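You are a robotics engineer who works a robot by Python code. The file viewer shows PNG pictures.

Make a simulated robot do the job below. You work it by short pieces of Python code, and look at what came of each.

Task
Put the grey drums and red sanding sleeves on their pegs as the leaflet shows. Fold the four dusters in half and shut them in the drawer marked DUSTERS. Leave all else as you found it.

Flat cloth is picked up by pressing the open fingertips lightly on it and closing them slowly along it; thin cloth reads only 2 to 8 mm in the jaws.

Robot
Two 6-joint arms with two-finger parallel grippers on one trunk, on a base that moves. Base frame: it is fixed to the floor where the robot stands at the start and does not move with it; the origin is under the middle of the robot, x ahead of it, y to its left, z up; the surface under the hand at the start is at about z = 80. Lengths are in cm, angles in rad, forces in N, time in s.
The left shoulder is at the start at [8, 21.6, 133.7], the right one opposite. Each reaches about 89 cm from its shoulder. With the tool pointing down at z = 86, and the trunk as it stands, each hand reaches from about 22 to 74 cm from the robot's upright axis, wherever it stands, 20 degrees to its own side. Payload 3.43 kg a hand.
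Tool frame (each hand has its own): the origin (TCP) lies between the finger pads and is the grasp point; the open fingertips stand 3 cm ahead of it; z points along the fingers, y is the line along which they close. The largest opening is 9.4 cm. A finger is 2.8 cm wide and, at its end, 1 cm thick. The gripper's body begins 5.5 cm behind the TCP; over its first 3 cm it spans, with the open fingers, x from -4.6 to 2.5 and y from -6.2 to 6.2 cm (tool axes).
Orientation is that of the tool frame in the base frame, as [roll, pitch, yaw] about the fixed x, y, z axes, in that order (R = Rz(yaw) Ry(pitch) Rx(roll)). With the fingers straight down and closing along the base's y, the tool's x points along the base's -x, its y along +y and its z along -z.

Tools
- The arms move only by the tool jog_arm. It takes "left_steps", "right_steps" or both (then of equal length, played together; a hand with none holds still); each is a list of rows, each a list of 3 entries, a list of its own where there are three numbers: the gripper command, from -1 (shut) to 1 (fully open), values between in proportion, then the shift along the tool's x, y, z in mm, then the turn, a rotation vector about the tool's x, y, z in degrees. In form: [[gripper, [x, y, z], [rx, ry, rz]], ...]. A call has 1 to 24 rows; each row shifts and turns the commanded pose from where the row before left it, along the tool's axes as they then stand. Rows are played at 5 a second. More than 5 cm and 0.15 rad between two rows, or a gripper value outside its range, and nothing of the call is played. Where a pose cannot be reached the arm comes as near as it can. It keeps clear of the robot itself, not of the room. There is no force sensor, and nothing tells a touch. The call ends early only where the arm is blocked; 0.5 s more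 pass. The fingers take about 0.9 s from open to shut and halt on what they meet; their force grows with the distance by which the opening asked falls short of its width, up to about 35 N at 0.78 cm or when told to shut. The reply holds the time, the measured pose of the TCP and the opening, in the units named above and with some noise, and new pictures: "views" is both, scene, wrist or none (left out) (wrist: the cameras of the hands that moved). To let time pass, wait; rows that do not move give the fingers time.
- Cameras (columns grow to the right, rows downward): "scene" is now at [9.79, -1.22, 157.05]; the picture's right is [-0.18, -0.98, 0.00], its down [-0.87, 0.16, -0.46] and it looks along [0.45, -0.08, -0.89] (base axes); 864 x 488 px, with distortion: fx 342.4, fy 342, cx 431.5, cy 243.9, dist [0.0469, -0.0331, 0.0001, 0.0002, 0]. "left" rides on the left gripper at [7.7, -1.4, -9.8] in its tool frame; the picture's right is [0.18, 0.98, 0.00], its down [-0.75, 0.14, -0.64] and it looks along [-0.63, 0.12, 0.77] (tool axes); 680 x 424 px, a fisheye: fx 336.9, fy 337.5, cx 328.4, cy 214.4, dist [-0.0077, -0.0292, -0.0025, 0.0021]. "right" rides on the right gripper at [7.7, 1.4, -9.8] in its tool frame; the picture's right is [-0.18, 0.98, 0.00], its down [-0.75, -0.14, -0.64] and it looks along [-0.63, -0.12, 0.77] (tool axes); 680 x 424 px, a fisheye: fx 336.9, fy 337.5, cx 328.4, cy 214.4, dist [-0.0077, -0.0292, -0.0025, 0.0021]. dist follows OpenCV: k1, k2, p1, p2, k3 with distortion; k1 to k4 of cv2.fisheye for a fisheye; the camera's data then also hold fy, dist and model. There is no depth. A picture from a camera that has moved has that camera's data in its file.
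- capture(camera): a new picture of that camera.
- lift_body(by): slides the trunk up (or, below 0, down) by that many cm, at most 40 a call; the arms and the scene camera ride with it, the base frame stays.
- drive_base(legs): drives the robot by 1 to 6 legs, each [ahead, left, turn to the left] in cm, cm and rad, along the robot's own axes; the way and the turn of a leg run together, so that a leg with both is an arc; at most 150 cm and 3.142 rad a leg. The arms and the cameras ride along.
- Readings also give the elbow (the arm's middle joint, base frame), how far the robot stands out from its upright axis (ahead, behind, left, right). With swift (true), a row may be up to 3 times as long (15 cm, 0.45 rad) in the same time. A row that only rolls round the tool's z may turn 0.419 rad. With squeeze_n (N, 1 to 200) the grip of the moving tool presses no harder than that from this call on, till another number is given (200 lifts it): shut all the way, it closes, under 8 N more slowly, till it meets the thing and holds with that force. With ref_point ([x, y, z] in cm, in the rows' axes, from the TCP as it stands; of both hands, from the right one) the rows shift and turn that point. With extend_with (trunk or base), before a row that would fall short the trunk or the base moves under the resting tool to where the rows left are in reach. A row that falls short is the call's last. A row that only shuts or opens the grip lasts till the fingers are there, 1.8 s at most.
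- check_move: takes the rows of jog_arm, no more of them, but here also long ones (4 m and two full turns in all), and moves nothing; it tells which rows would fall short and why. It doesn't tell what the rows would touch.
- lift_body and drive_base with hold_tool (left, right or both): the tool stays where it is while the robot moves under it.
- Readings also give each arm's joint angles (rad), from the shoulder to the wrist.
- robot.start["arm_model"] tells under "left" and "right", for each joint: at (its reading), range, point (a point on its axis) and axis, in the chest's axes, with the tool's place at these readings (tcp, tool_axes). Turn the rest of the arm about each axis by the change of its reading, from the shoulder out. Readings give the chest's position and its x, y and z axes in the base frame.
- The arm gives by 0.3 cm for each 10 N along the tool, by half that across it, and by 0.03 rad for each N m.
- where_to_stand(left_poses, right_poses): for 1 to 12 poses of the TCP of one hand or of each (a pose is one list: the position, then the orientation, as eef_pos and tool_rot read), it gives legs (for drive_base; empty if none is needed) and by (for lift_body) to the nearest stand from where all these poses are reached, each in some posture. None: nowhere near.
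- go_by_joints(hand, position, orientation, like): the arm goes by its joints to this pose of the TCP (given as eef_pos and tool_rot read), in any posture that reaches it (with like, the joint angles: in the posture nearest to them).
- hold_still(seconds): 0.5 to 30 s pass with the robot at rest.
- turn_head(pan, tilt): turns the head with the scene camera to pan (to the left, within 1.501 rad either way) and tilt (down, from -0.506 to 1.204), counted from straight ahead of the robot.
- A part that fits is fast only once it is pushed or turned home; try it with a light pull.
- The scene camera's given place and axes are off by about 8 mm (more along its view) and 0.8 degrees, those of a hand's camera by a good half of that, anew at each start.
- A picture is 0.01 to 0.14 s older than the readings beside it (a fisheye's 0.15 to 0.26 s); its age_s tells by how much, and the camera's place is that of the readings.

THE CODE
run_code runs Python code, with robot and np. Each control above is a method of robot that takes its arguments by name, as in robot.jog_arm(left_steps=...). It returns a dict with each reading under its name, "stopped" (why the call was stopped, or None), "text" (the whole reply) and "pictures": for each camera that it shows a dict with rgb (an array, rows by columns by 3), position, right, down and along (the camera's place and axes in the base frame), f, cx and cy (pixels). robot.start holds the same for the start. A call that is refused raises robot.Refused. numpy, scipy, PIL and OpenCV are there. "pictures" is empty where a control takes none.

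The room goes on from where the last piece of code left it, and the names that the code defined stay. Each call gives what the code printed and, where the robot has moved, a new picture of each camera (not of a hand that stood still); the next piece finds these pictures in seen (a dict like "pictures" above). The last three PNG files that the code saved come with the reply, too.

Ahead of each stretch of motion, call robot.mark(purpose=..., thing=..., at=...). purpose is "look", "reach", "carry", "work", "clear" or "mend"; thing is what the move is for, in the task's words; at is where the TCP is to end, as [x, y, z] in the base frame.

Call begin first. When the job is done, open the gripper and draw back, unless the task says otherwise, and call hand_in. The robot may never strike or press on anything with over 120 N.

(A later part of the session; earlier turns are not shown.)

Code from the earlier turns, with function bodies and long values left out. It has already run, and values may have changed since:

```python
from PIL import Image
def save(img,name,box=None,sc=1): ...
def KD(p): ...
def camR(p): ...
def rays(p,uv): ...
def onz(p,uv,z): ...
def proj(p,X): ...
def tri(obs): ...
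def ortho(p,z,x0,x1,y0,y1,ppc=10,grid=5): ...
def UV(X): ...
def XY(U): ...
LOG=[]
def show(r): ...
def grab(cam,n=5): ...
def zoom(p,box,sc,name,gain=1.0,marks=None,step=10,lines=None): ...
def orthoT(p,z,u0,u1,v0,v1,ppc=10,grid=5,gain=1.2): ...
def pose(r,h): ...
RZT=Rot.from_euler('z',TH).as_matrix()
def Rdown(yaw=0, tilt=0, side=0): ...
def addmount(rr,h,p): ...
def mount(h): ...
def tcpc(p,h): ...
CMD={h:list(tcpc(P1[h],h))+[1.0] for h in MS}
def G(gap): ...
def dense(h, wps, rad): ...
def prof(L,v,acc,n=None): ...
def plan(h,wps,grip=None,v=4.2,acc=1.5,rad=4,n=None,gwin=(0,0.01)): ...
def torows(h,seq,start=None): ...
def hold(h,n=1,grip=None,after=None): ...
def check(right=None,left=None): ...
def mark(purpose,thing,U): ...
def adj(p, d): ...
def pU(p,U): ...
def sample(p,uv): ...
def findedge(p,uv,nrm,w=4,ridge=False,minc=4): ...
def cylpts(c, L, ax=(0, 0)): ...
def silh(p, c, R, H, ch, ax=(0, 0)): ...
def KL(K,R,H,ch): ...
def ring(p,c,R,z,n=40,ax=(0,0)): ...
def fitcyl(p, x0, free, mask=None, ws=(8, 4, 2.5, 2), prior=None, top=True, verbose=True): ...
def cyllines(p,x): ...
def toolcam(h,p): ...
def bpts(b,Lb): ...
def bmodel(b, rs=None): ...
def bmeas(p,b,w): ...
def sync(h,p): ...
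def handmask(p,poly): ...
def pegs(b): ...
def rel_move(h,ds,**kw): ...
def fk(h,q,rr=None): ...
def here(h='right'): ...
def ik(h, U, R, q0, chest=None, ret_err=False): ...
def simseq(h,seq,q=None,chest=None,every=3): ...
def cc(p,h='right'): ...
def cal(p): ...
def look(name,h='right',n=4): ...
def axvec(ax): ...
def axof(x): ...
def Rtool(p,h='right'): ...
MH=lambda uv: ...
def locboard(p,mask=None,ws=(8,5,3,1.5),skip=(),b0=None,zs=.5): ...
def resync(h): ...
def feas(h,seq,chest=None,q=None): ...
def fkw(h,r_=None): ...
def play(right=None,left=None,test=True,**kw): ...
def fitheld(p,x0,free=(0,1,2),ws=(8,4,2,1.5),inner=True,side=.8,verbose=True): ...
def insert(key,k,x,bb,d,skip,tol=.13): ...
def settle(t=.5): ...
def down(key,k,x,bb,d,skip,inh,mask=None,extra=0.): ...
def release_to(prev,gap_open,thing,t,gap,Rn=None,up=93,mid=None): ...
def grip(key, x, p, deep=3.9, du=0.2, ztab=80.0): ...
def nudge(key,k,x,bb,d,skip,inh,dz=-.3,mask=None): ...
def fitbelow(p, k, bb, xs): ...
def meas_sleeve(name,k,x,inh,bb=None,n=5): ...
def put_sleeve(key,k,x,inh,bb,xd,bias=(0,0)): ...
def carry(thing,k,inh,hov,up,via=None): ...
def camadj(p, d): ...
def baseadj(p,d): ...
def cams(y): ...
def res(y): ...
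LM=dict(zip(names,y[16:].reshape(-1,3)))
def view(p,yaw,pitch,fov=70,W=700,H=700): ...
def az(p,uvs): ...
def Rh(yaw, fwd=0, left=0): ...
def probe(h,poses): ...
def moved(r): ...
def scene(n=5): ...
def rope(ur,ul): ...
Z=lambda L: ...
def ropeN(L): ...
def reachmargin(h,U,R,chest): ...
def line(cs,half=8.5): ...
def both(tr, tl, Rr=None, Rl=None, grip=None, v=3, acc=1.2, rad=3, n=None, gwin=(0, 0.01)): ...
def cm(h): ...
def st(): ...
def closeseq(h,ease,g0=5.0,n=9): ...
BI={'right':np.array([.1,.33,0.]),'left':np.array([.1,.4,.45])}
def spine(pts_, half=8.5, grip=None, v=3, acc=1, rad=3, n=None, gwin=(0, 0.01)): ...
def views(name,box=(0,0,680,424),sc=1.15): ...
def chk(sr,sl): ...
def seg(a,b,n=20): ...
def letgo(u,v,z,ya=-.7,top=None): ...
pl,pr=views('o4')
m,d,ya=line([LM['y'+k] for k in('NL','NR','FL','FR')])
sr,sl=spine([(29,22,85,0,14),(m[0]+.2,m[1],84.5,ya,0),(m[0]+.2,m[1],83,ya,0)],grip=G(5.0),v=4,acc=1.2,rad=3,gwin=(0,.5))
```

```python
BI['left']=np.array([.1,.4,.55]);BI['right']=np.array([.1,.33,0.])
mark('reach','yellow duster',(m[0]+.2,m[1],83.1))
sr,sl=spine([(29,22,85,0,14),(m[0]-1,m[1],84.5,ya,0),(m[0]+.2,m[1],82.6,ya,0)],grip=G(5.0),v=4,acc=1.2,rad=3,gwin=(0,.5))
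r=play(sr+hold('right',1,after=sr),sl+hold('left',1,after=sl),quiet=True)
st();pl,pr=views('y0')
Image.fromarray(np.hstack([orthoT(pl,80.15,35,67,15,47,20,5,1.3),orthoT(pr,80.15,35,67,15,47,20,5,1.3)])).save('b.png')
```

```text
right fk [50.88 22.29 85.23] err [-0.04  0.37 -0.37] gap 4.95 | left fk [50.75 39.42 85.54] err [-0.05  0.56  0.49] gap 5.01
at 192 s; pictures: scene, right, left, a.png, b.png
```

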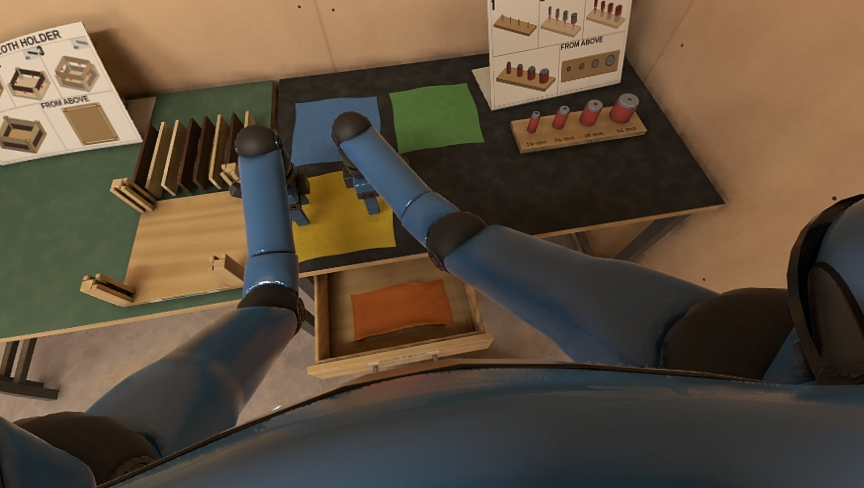

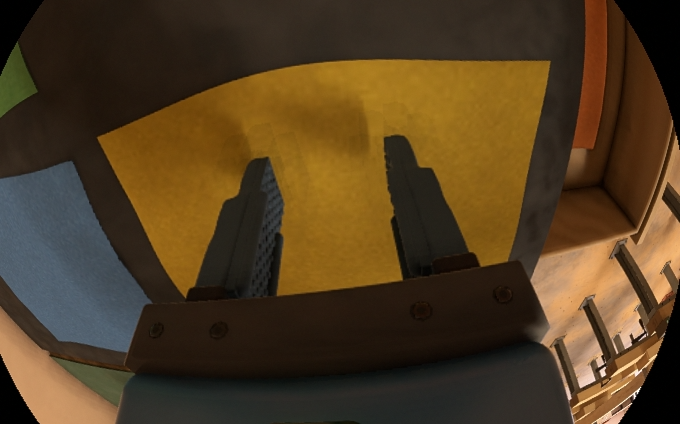

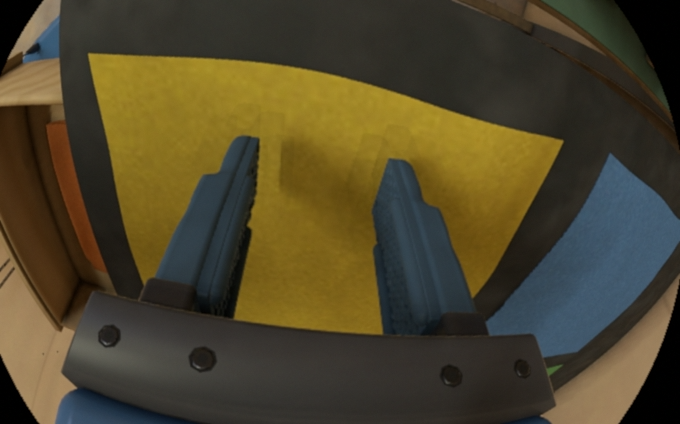

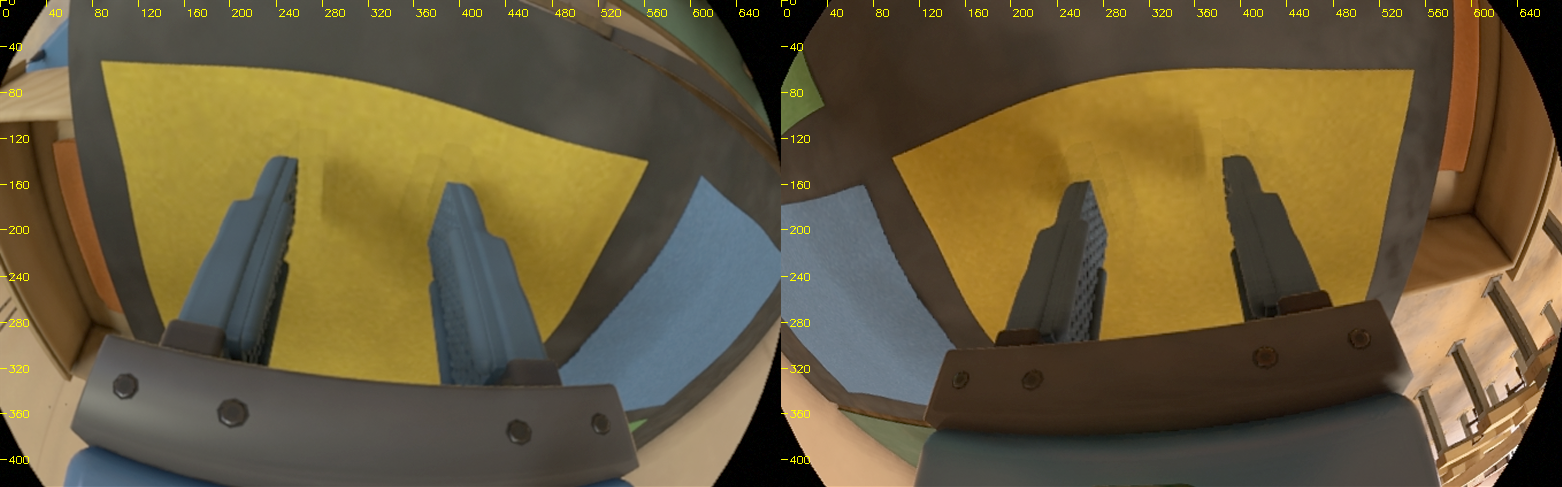

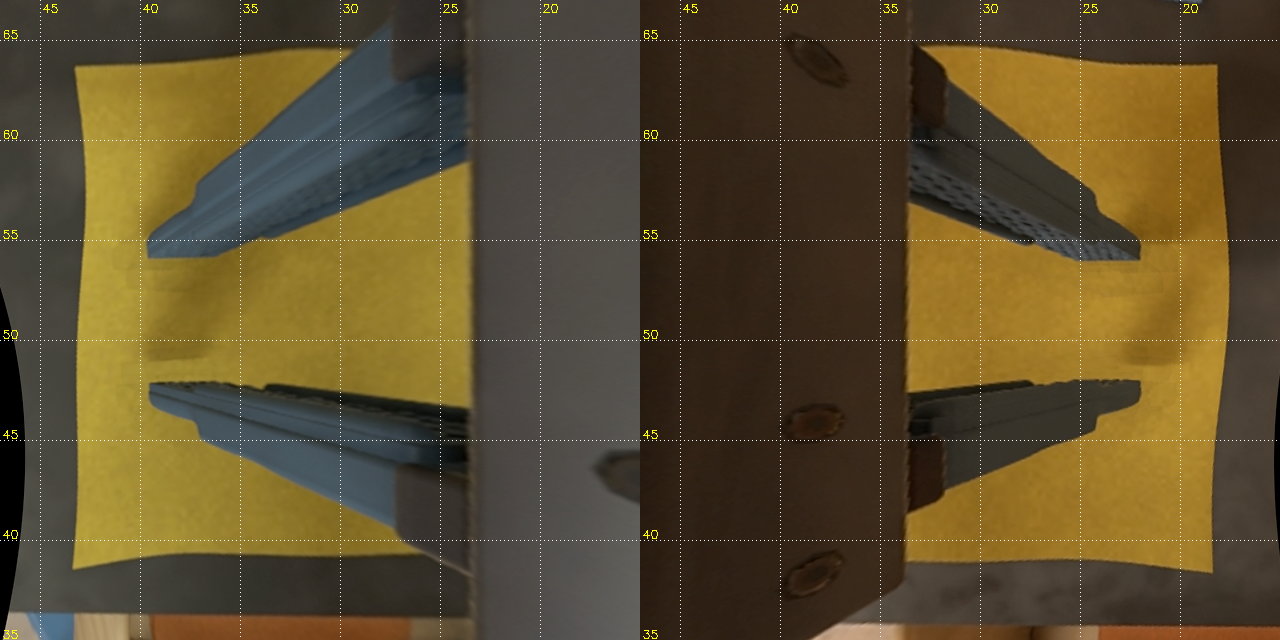

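```python
def touch(tR,tL,press=.42,zc=83.15):
    a=np.array([*tR,zc-press])-here('right');b=np.array([*tL,zc-press])-here('left')
    n=max(len(rel_move('right',[a],v=1,acc=.5)),len(rel_move('left',[b],v=1,acc=.5)))
    sr=rel_move('right',[a],v=1,acc=.5,n=n);sl=rel_move('left',[b],v=1,acc=.5,n=n)
    return play(sr,sl,quiet=True)
r=touch((51.2,22.2),(51.25,39.2));st()
print([UV(CMD[h][0]).round(2) for h in('right','left')])
```

```text
right fk [51.31 22.33 83.13] err [0.07 0.49 0.03] gap 4.94 | left fk [51.3  39.13 83.09] err [-0.    0.49  0.85] gap 4.98
[array([51.24, 21.83, 83.1 ]), array([51.3 , 38.64, 82.24])]
at 193 s; pictures: scene, right, left
```

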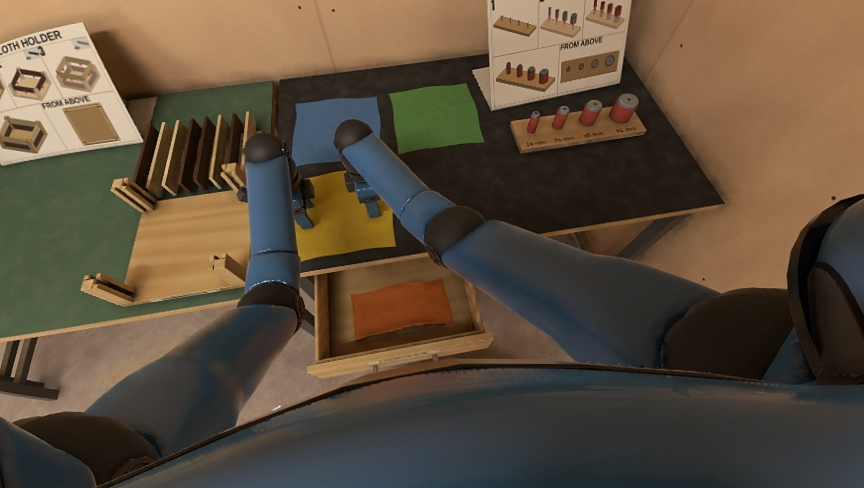

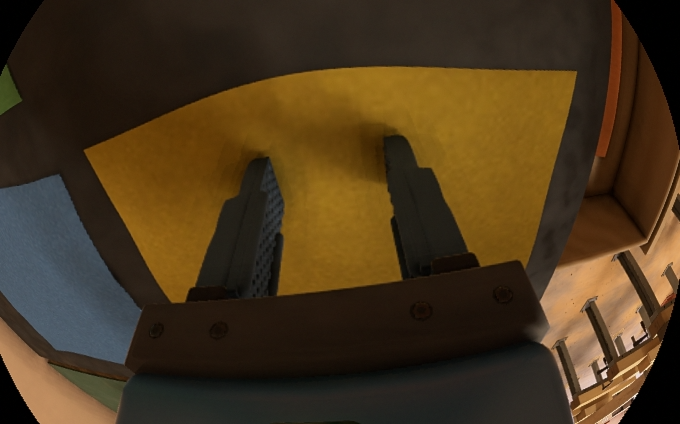

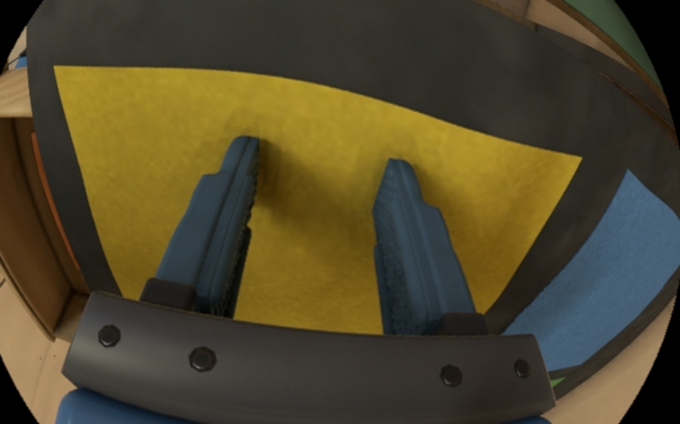

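```python
mark('work','yellow duster',(51.3,30.7,83.1))
r=play(closeseq('right',.1),closeseq('left',.12),quiet=True);st()
pl,pr=views('y1')
Image.fromarray(np.hstack([orthoT(pl,80.15,35,67,15,47,20,5,1.3),orthoT(pr,80.15,35,67,15,47,20,5,1.3)])).save('b.png')
```

```text
right fk [51.27 22.42 83.22] err [0.03 0.58 0.02] gap 0.16 | left fk [51.36 39.16 83.13] err [0.06 0.52 0.77] gap 0.00
at 197 s; pictures: scene, right, left, a.png, b.png
```

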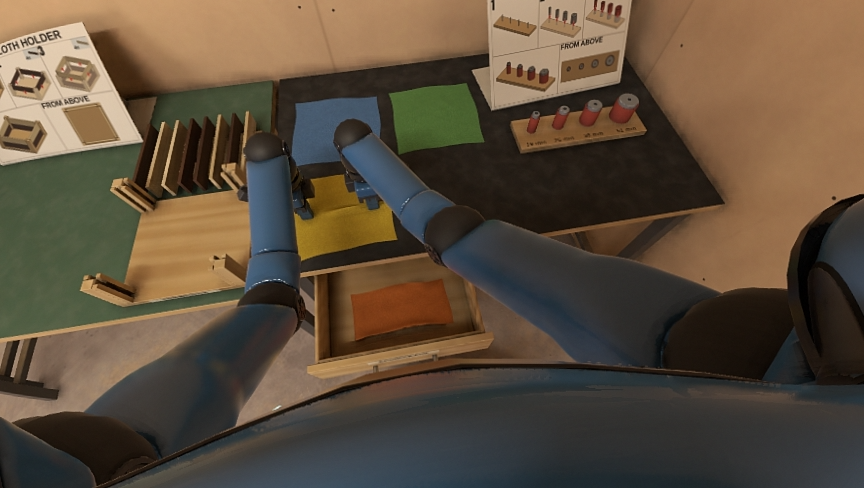

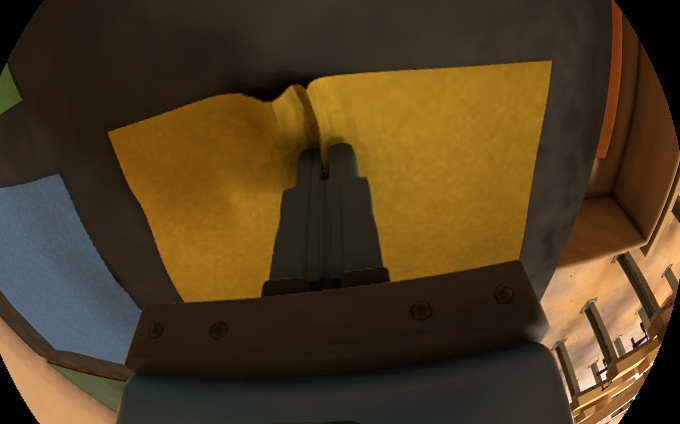

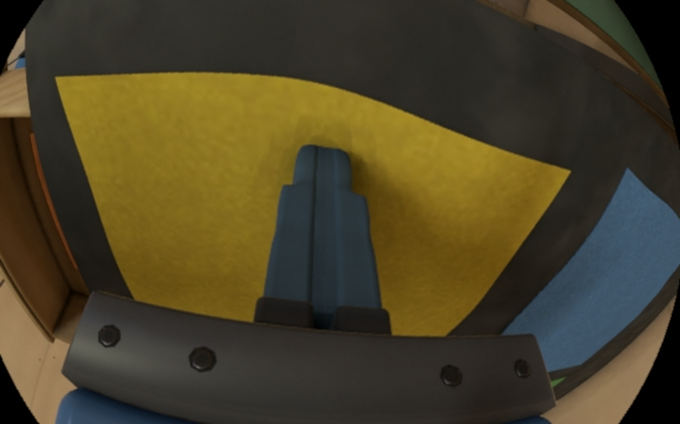

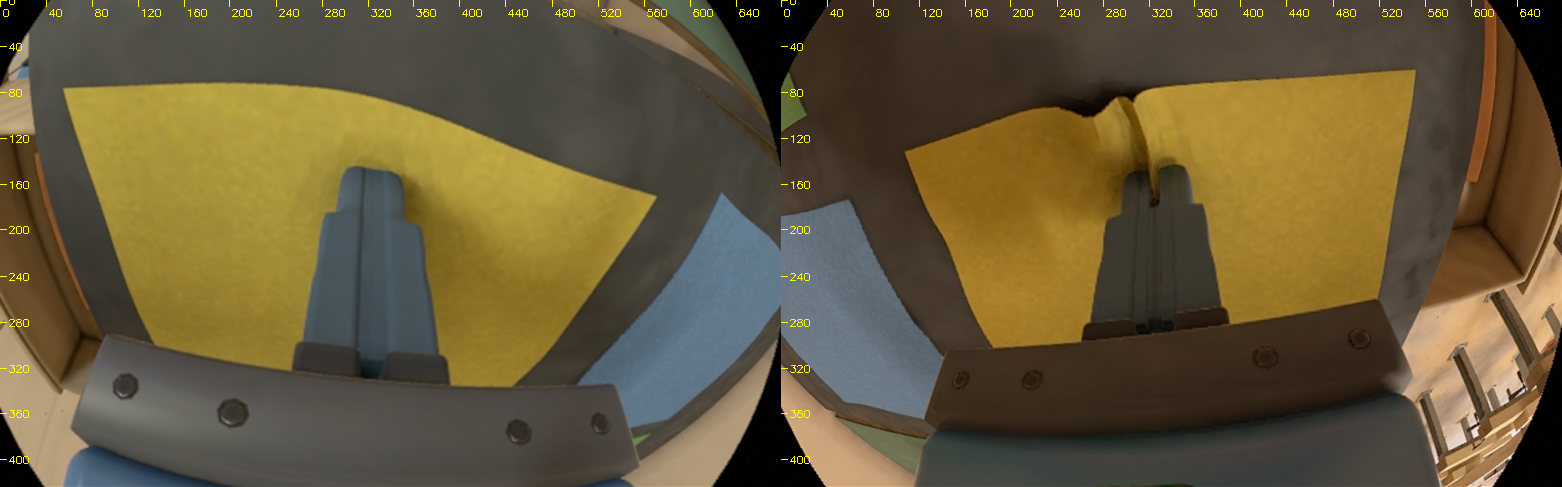

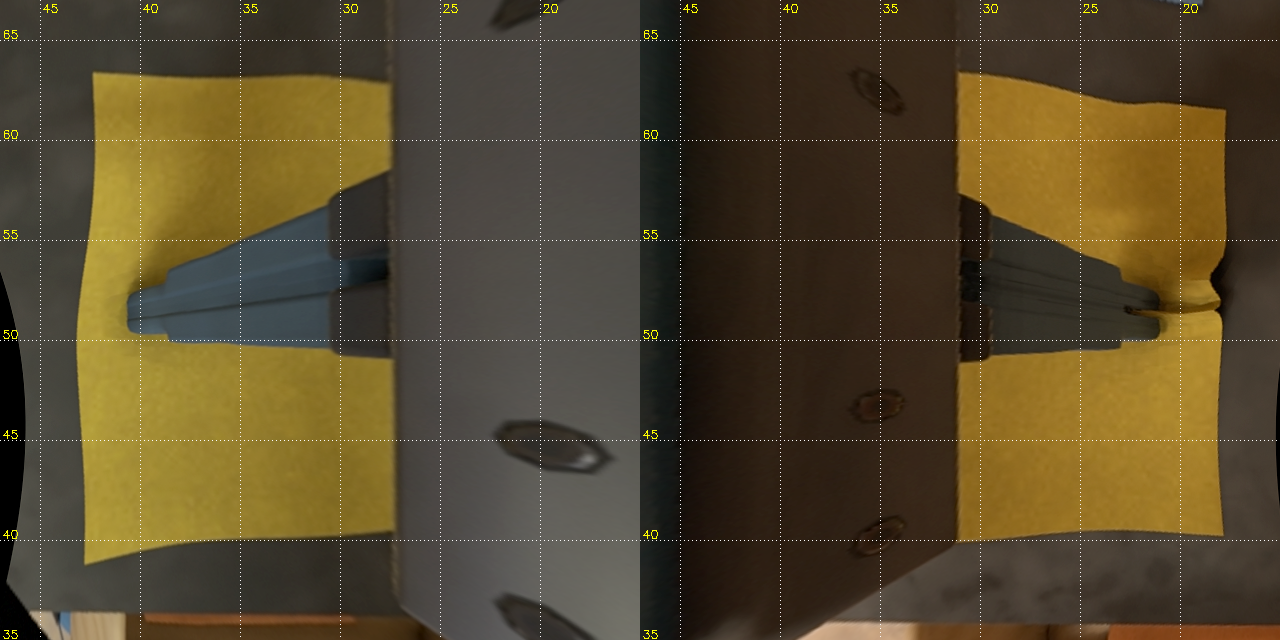

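```python
print(LOG[-1].keys())
for r_ in LOG[-20:]:
    try:
        out=[]
        for h in('right','left'):
            P,R=fkw(h,r_);out.append((UV(P).round(2).tolist(),np.degrees(np.arcsin((RZT.T@R[:,2])[:2])).round(2).tolist(),UV(np.array(r_[h+'_eef_pos'])).round(2)[2],r_.get(h+'_gripper_gap',r_.get(h+'_opening'))))
        print(r_['time_s'],out)
    except Exception as e: print('x',e)
```

```text
dict_keys(['stopped', 'text', 'time_s', 'left_eef_pos', 'left_tool_rot', 'left_finger_gap', 'left_joint angles', 'left_elbow', 'right_eef_pos', 'right_tool_rot', 'right_finger_gap', 'right_joint angles', 'right_elbow', "left joints allow a turn about the tool's z of", "right joints allow a turn about the tool's z of", 'trunk travel left (down, up)', 'robot x, y, heading', 'stands out', 'chest position', 'chest axes', 'head pan, tilt', 'pictures'])
151.3 [([44.97, -9.57, 83.7], [-0.24, -0.09], np.float64(96.04), None), ([11.7, 37.76, 58.93], [18.1, -0.19], np.float64(71.41), None)]
155.1 [([50.16, -7.06, 86.19], [-0.41, -0.15], np.float64(98.48), None), ([51.07, 9.97, 86.74], [0.01, -0.0], np.float64(99.16), None)]
157.1 [([50.19, -7.06, 86.16], [-0.35, -0.16], np.float64(98.44), None), ([51.12, 10.08, 86.75], [0.12, -0.06], np.float64(99.04), None)]
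159.2 [([50.19, -7.06, 86.22], [-0.41, -0.15], np.float64(86.02), None), ([51.12, 10.08, 86.75], [0.12, -0.06], np.float64(86.66), None)]
159.7 [([50.19, -7.06, 86.16], [-0.35, -0.16], np.float64(86.05), None), ([51.12, 10.08, 86.75], [0.12, -0.06], np.float64(86.61), None)]
161.7 [([50.31, -6.97, 83.47], [-0.41, -0.16], np.float64(83.31), None), ([51.16, 9.93, 83.34], [0.12, -0.06], np.float64(83.27), None)]
162.4 [([50.34, -7.05, 83.13], [-0.29, -0.11], np.float64(83.1), None), ([51.25, 9.87, 83.16], [0.12, -0.06], np.float64(83.19), None)]
163.1 [([50.44, -7.06, 83.13], [-0.0, -0.12], np.float64(83.09), None), ([51.34, 9.83, 83.1], [0.01, -0.0], np.float64(83.18), None)]
166.5 [([50.33, -7.16, 83.12], [-0.12, -0.11], np.float64(83.19), None), ([51.42, 9.85, 83.09], [0.15, 0.12], np.float64(83.06), None)]
169.2 [([49.25, -6.96, 94.39], [15.5, -0.89], np.float64(94.23), None), ([49.98, 9.95, 94.78], [15.98, -0.64], np.float64(94.59), None)]
174.0 [([30.93, 11.85, 82.98], [17.82, -0.35], np.float64(82.86), None), ([31.02, 28.75, 83.01], [18.41, -0.14], np.float64(82.9), None)]
177.6 [([23.12, 11.89, 83.64], [17.27, -0.38], np.float64(83.67), None), ([23.54, 28.65, 83.77], [18.05, -0.09], np.float64(83.68), None)]
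178.7 [([23.19, 11.95, 83.7], [17.35, -0.31], np.float64(83.67), None), ([23.48, 28.68, 83.68], [17.85, 0.01], np.float64(83.68), None)]
181.4 [([31.98, 11.88, 81.66], [22.61, -0.46], np.float64(81.6), None), ([32.39, 28.85, 81.63], [23.09, -0.3], np.float64(81.57), None)]
184.1 [([27.65, 11.92, 77.14], [15.61, -0.22], np.float64(77.1), None), ([28.3, 28.89, 77.16], [16.15, -0.29], np.float64(77.19), None)]
186.1 [([22.26, 11.89, 71.25], [6.54, -0.08], np.float64(71.13), None), ([22.48, 28.79, 71.34], [7.23, -0.25], np.float64(71.21), None)]
189.3 [([22.97, 11.97, 82.97], [15.38, -0.52], np.float64(82.9), None), ([22.98, 29.06, 83.04], [15.93, -0.21], np.float64(83.09), None)]
192.2 [([50.88, 22.29, 85.23], [-0.58, 0.01], np.float64(85.05), None), ([50.75, 39.42, 85.54], [0.31, -0.16], np.float64(85.42), None)]
193.4 [([51.31, 22.33, 83.13], [-0.28, 0.04], np.float64(83.12), None), ([51.3, 39.13, 83.09], [0.25, -0.11], np.float64(83.15), None)]
197.3 [([51.27, 22.42, 83.22], [-0.45, -0.12], np.float64(83.12), None), ([51.36, 39.16, 83.13], [0.24, 0.11], np.float64(83.14), None)]
at 197 s; pictures: none, as the robot has not moved
```

```python
mark('mend','yellow duster',(51.3,39.1,83.1))
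c=UV(CMD['left'][0]);R=CMD['left'][1]
seq=[[XY([c[0],c[1],z]),R,G(g)] for z,g in((83.1,0),(83.6,1.6),(83.7,3.4),(83.7,5),(83.6,5),(83.3,5),(82.7,5),(82.2,5),(81.92,5))]
r=play(None,seq,quiet=True);st()
```

```text
right fk [51.25 22.28 83.07] err [ 0.02  0.44 -0.13] gap 0.17 | left fk [51.6  39.16 83.1 ] err [0.3  0.53 1.18] gap 5.03
at 200 s; pictures: scene, left
```

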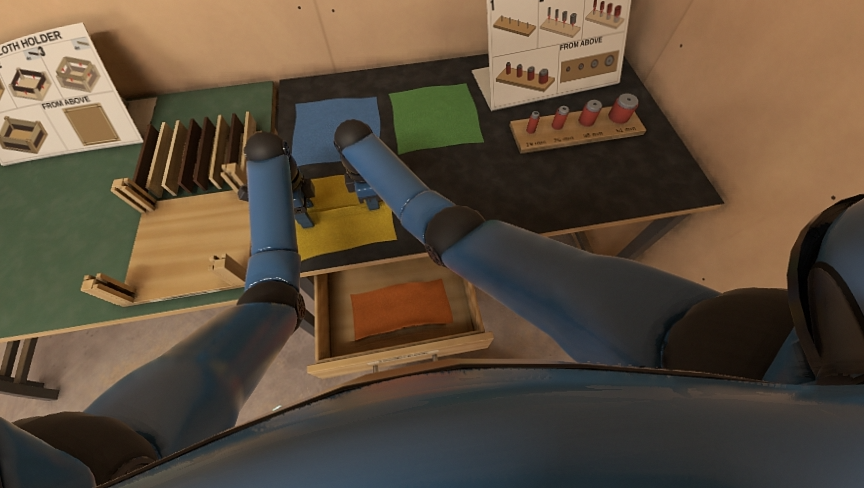

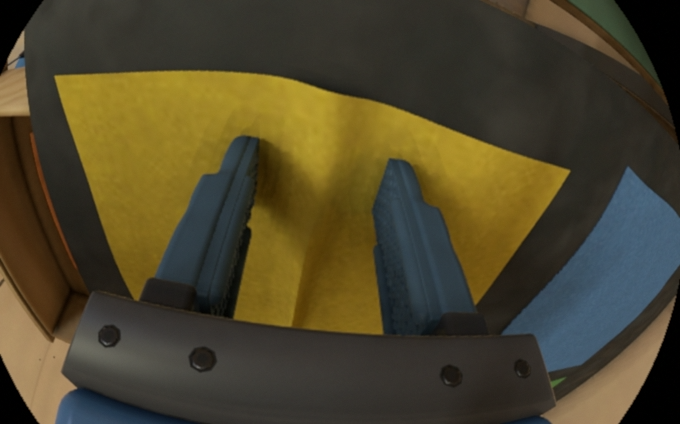

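```python
r=play(None,closeseq('left',.2),quiet=True);st()
pl,pr=views('y2')
Image.fromarray(np.hstack([orthoT(pl,80.15,35,67,15,47,20,5,1.3),orthoT(pr,80.15,35,67,15,47,20,5,1.3)])).save('b.png')
```

```text
right fk [51.23 22.26 83.13] err [-0.01  0.43 -0.07] gap 0.16 | left fk [51.47 39.08 83.13] err [0.17 0.44 1.01] gap 0.20
at 203 s; pictures: scene, left, a.png, b.png
```

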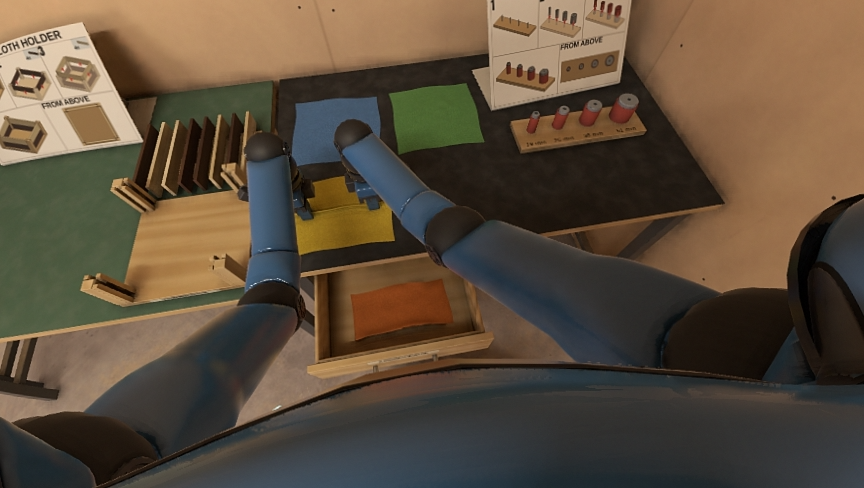

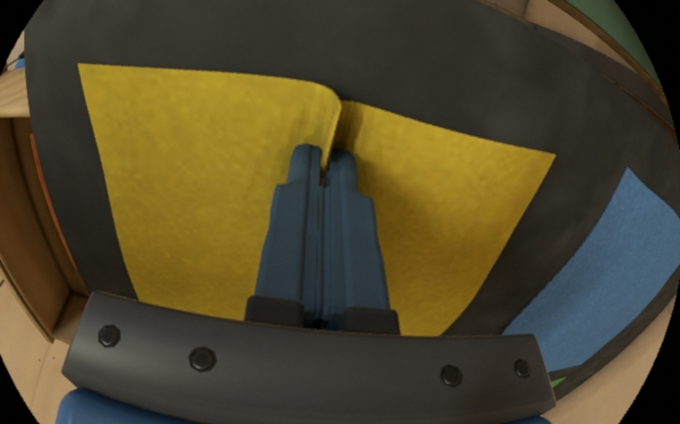

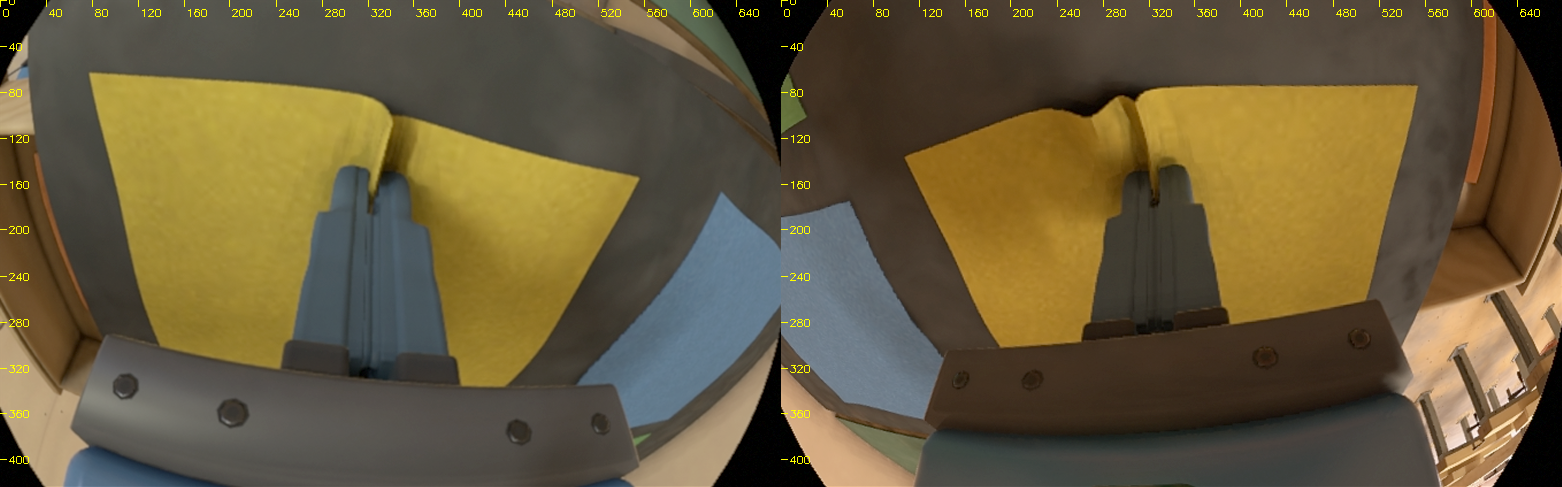

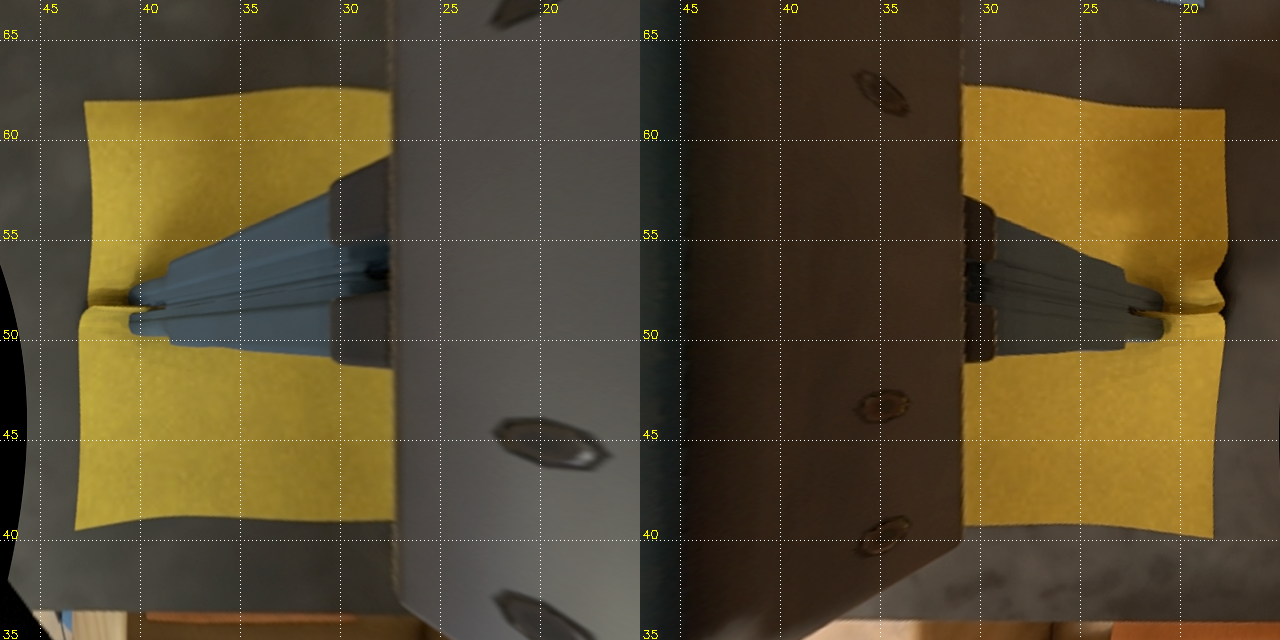

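```python
BI['left']=np.array([.15,.45,.55]);BI['right']=np.array([0,.4,-.15])
mark('work','yellow duster',(50,30.7,94.5))
ya=-.5
sr,sl=spine([(51.35,30.68,84,ya,3),(50.8,30.68,91.7,ya,16)],half=8.42,v=1.8,acc=.5)
r=play(sr+hold('right',1,after=sr),sl+hold('left',1,after=sl),quiet=True);st()
pl,pr=views('y3')
path=[(40,25,92,-.7,21),(27.5,20.4,91.8,-.7,22),(26.3,20.4,80.5,-.7,20),(33.4,20.4,79.1,-.7,23)]
sr,sl=spine(path,half=8.42,v=2.2,acc=.45,rad=4);print(len(sr),feas('right',sr),feas('left',sl))
for p_,R_,g_ in sl: print((UV(p_)+3*RZT.T@R_[:,2]+BI['left']).round(1),end=' ')
```

```text
right fk [49.83 22.21 94.55] err [-0.07  0.34 -0.18] gap 0.17 | left fk [49.96 39.16 94.59] err [0.06 0.5  0.56] gap 0.20
24 [] []
[50.6 39.  91.7] [50.  38.6 91.7] [48.9 38.1 91.8] [47.5 37.3 91.8] [45.8 36.4 91.8] [43.9 35.4 91.9] [42.1 34.5 91.9] [40.2 33.6 92. ] [38.2 32.8 92. ] [36.2 32.  91.9] [34.3 31.3 91.9] [32.3 30.5 91.9] [30.3 29.8 91.8] [28.5 29.2 90.9] [27.4 28.9 89.1] [27.1 28.8 87. ] [26.9 28.8 84.8] [26.9 28.8 82.7] [27.9 28.8 80.9] [29.7 28.8 79.9] [31.3 28.8 79.5] [32.5 28.8 79.3] [33.2 28.8 79.2] [33.5 28.8 79.1]
at 206 s; pictures: scene, right, left, a.png
```

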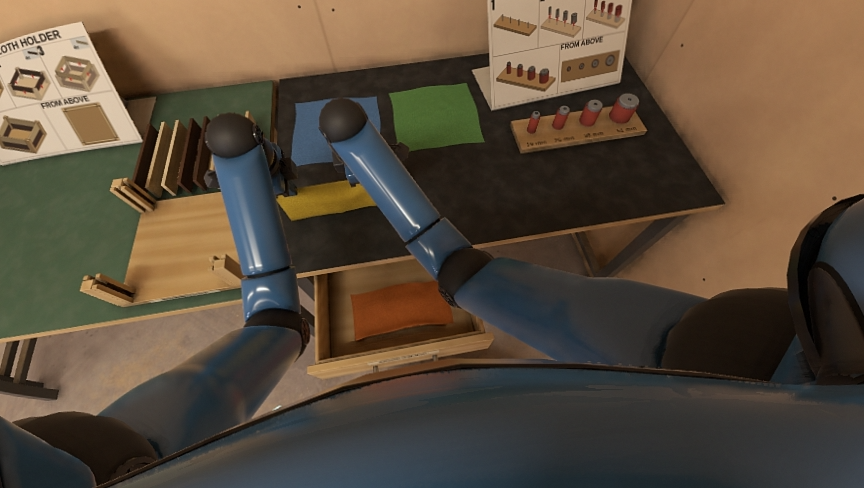

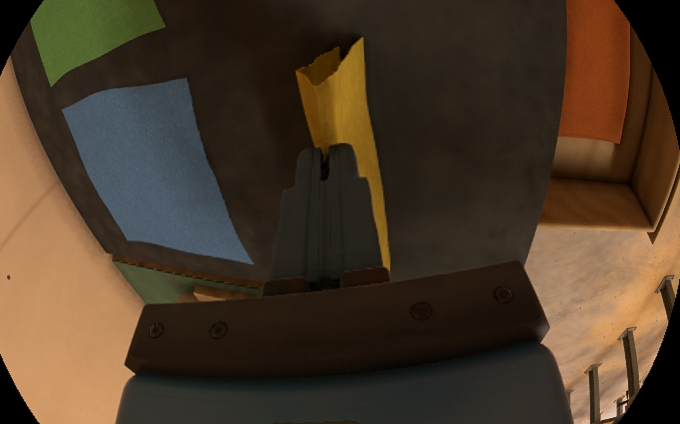

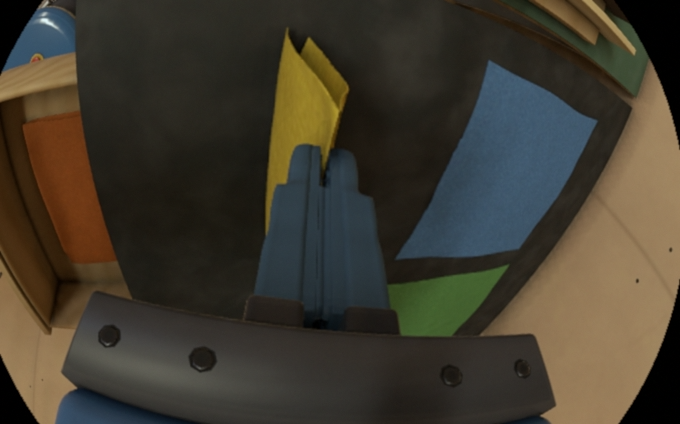

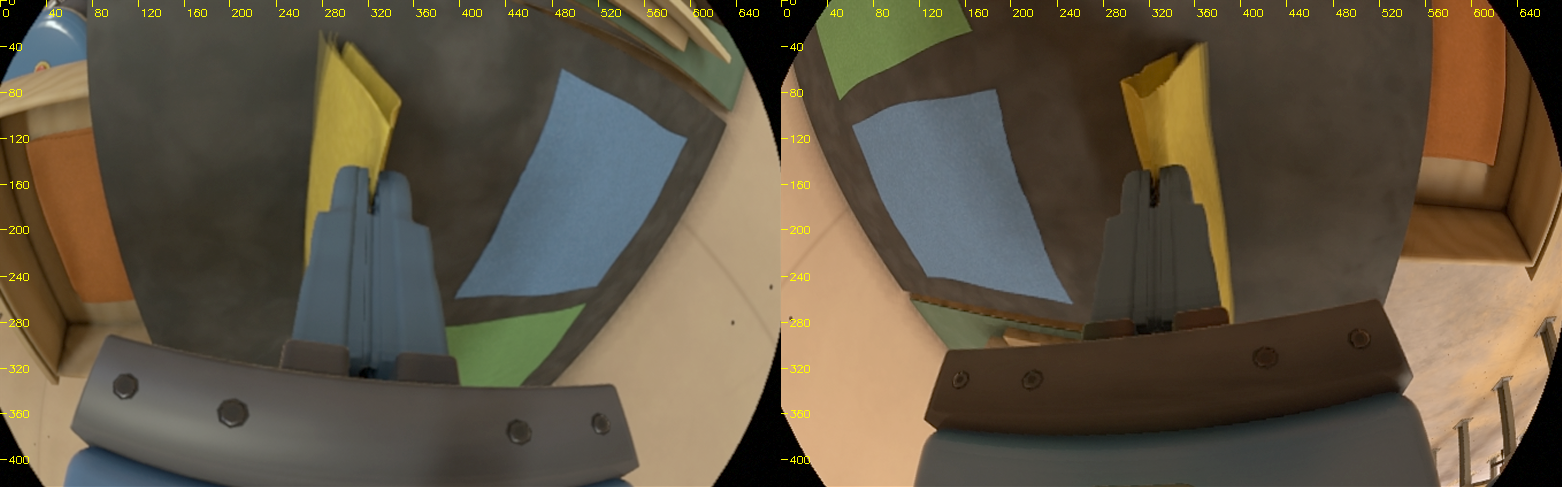

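```python
mark('carry','yellow duster',(32,20.4,82))
path=[(40,25,92,-.7,21),(27.3,20.4,91.8,-.7,22),(26.3,20.4,79.8,-.7,20),(33.0,20.4,79.3,-.7,23)]
sr,sl=spine(path,half=8.42,v=2.1,acc=.4,rad=4)
r=play(sr+hold('right',1,after=sr),sl+hold('left',1,after=sl),quiet=True);st()
pl,pr=views('y4')
```

```text
right fk [31.6  12.15 82.31] err [-0.13  0.56  0.1 ] gap 0.17 | left fk [31.73 28.84 81.99] err [-0.05  0.45  0.48] gap 0.20
at 213 s; pictures: scene, right, left, a.png
```

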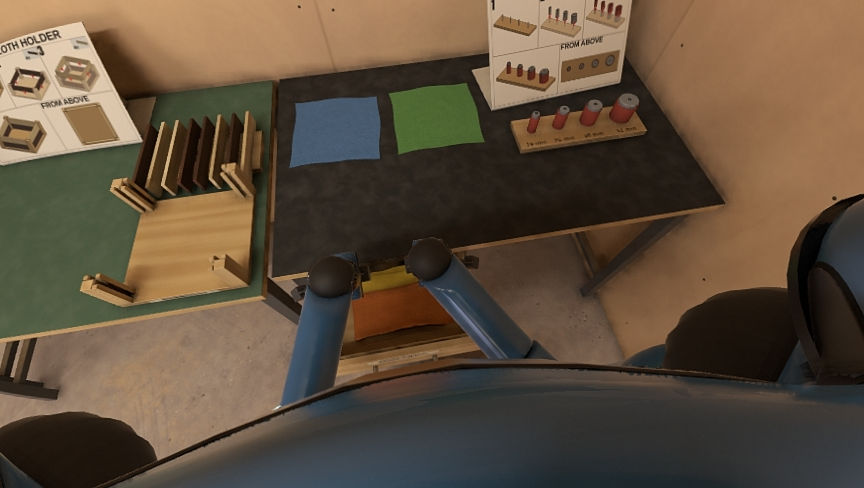

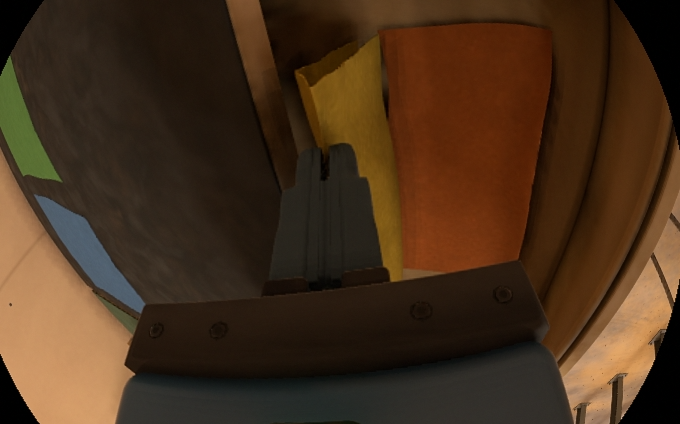

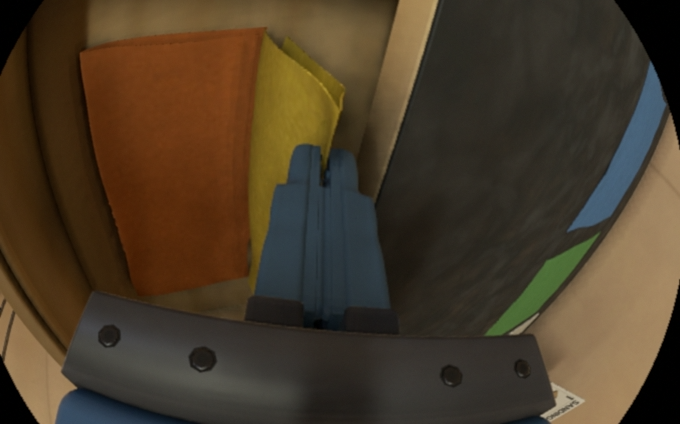

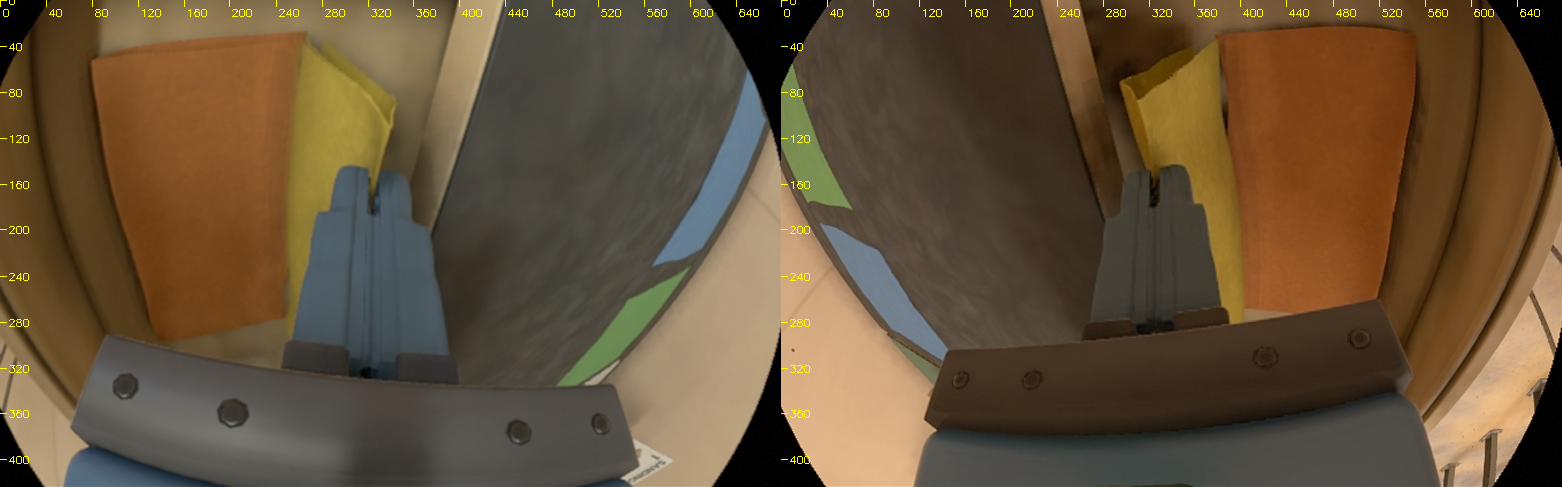

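```python
st()
BI['left']=np.array([.22,.33,.45]);BI['right']=np.array([-.17,.45,0.])
mark('work','yellow duster',(22.2,20.4,71.7))
def lay(dz,half,du=0): return spine([(32.2+du,20.4,77.3+dz,-.7,22),(28.4+du,20.4,74.4+dz,-.7,16),(24.3+du,20.4,70.8+dz,-.7,9),(22.5+du,20.4,68.3+dz,-.7,5)],half=half,v=1.25,acc=.4,rad=1.2)
sr,sl=lay(.45,8.42)
r=play(sr+hold('right',1,after=sr),sl+hold('left',1,after=sl),quiet=True);st()
pl,pr=views('y5')
```

```text
right fk [31.6  12.15 82.31] err [-0.13  0.56  0.1 ] gap 0.17 | left fk [31.73 28.84 81.99] err [-0.05  0.45  0.48] gap 0.20
right fk [22.18 12.05 71.8 ] err [-0.12  0.52  0.06] gap 0.17 | left fk [22.26 28.93 71.78] err [0.14 0.44 0.49] gap 0.20
at 217 s; pictures: scene, right, left, a.png
```

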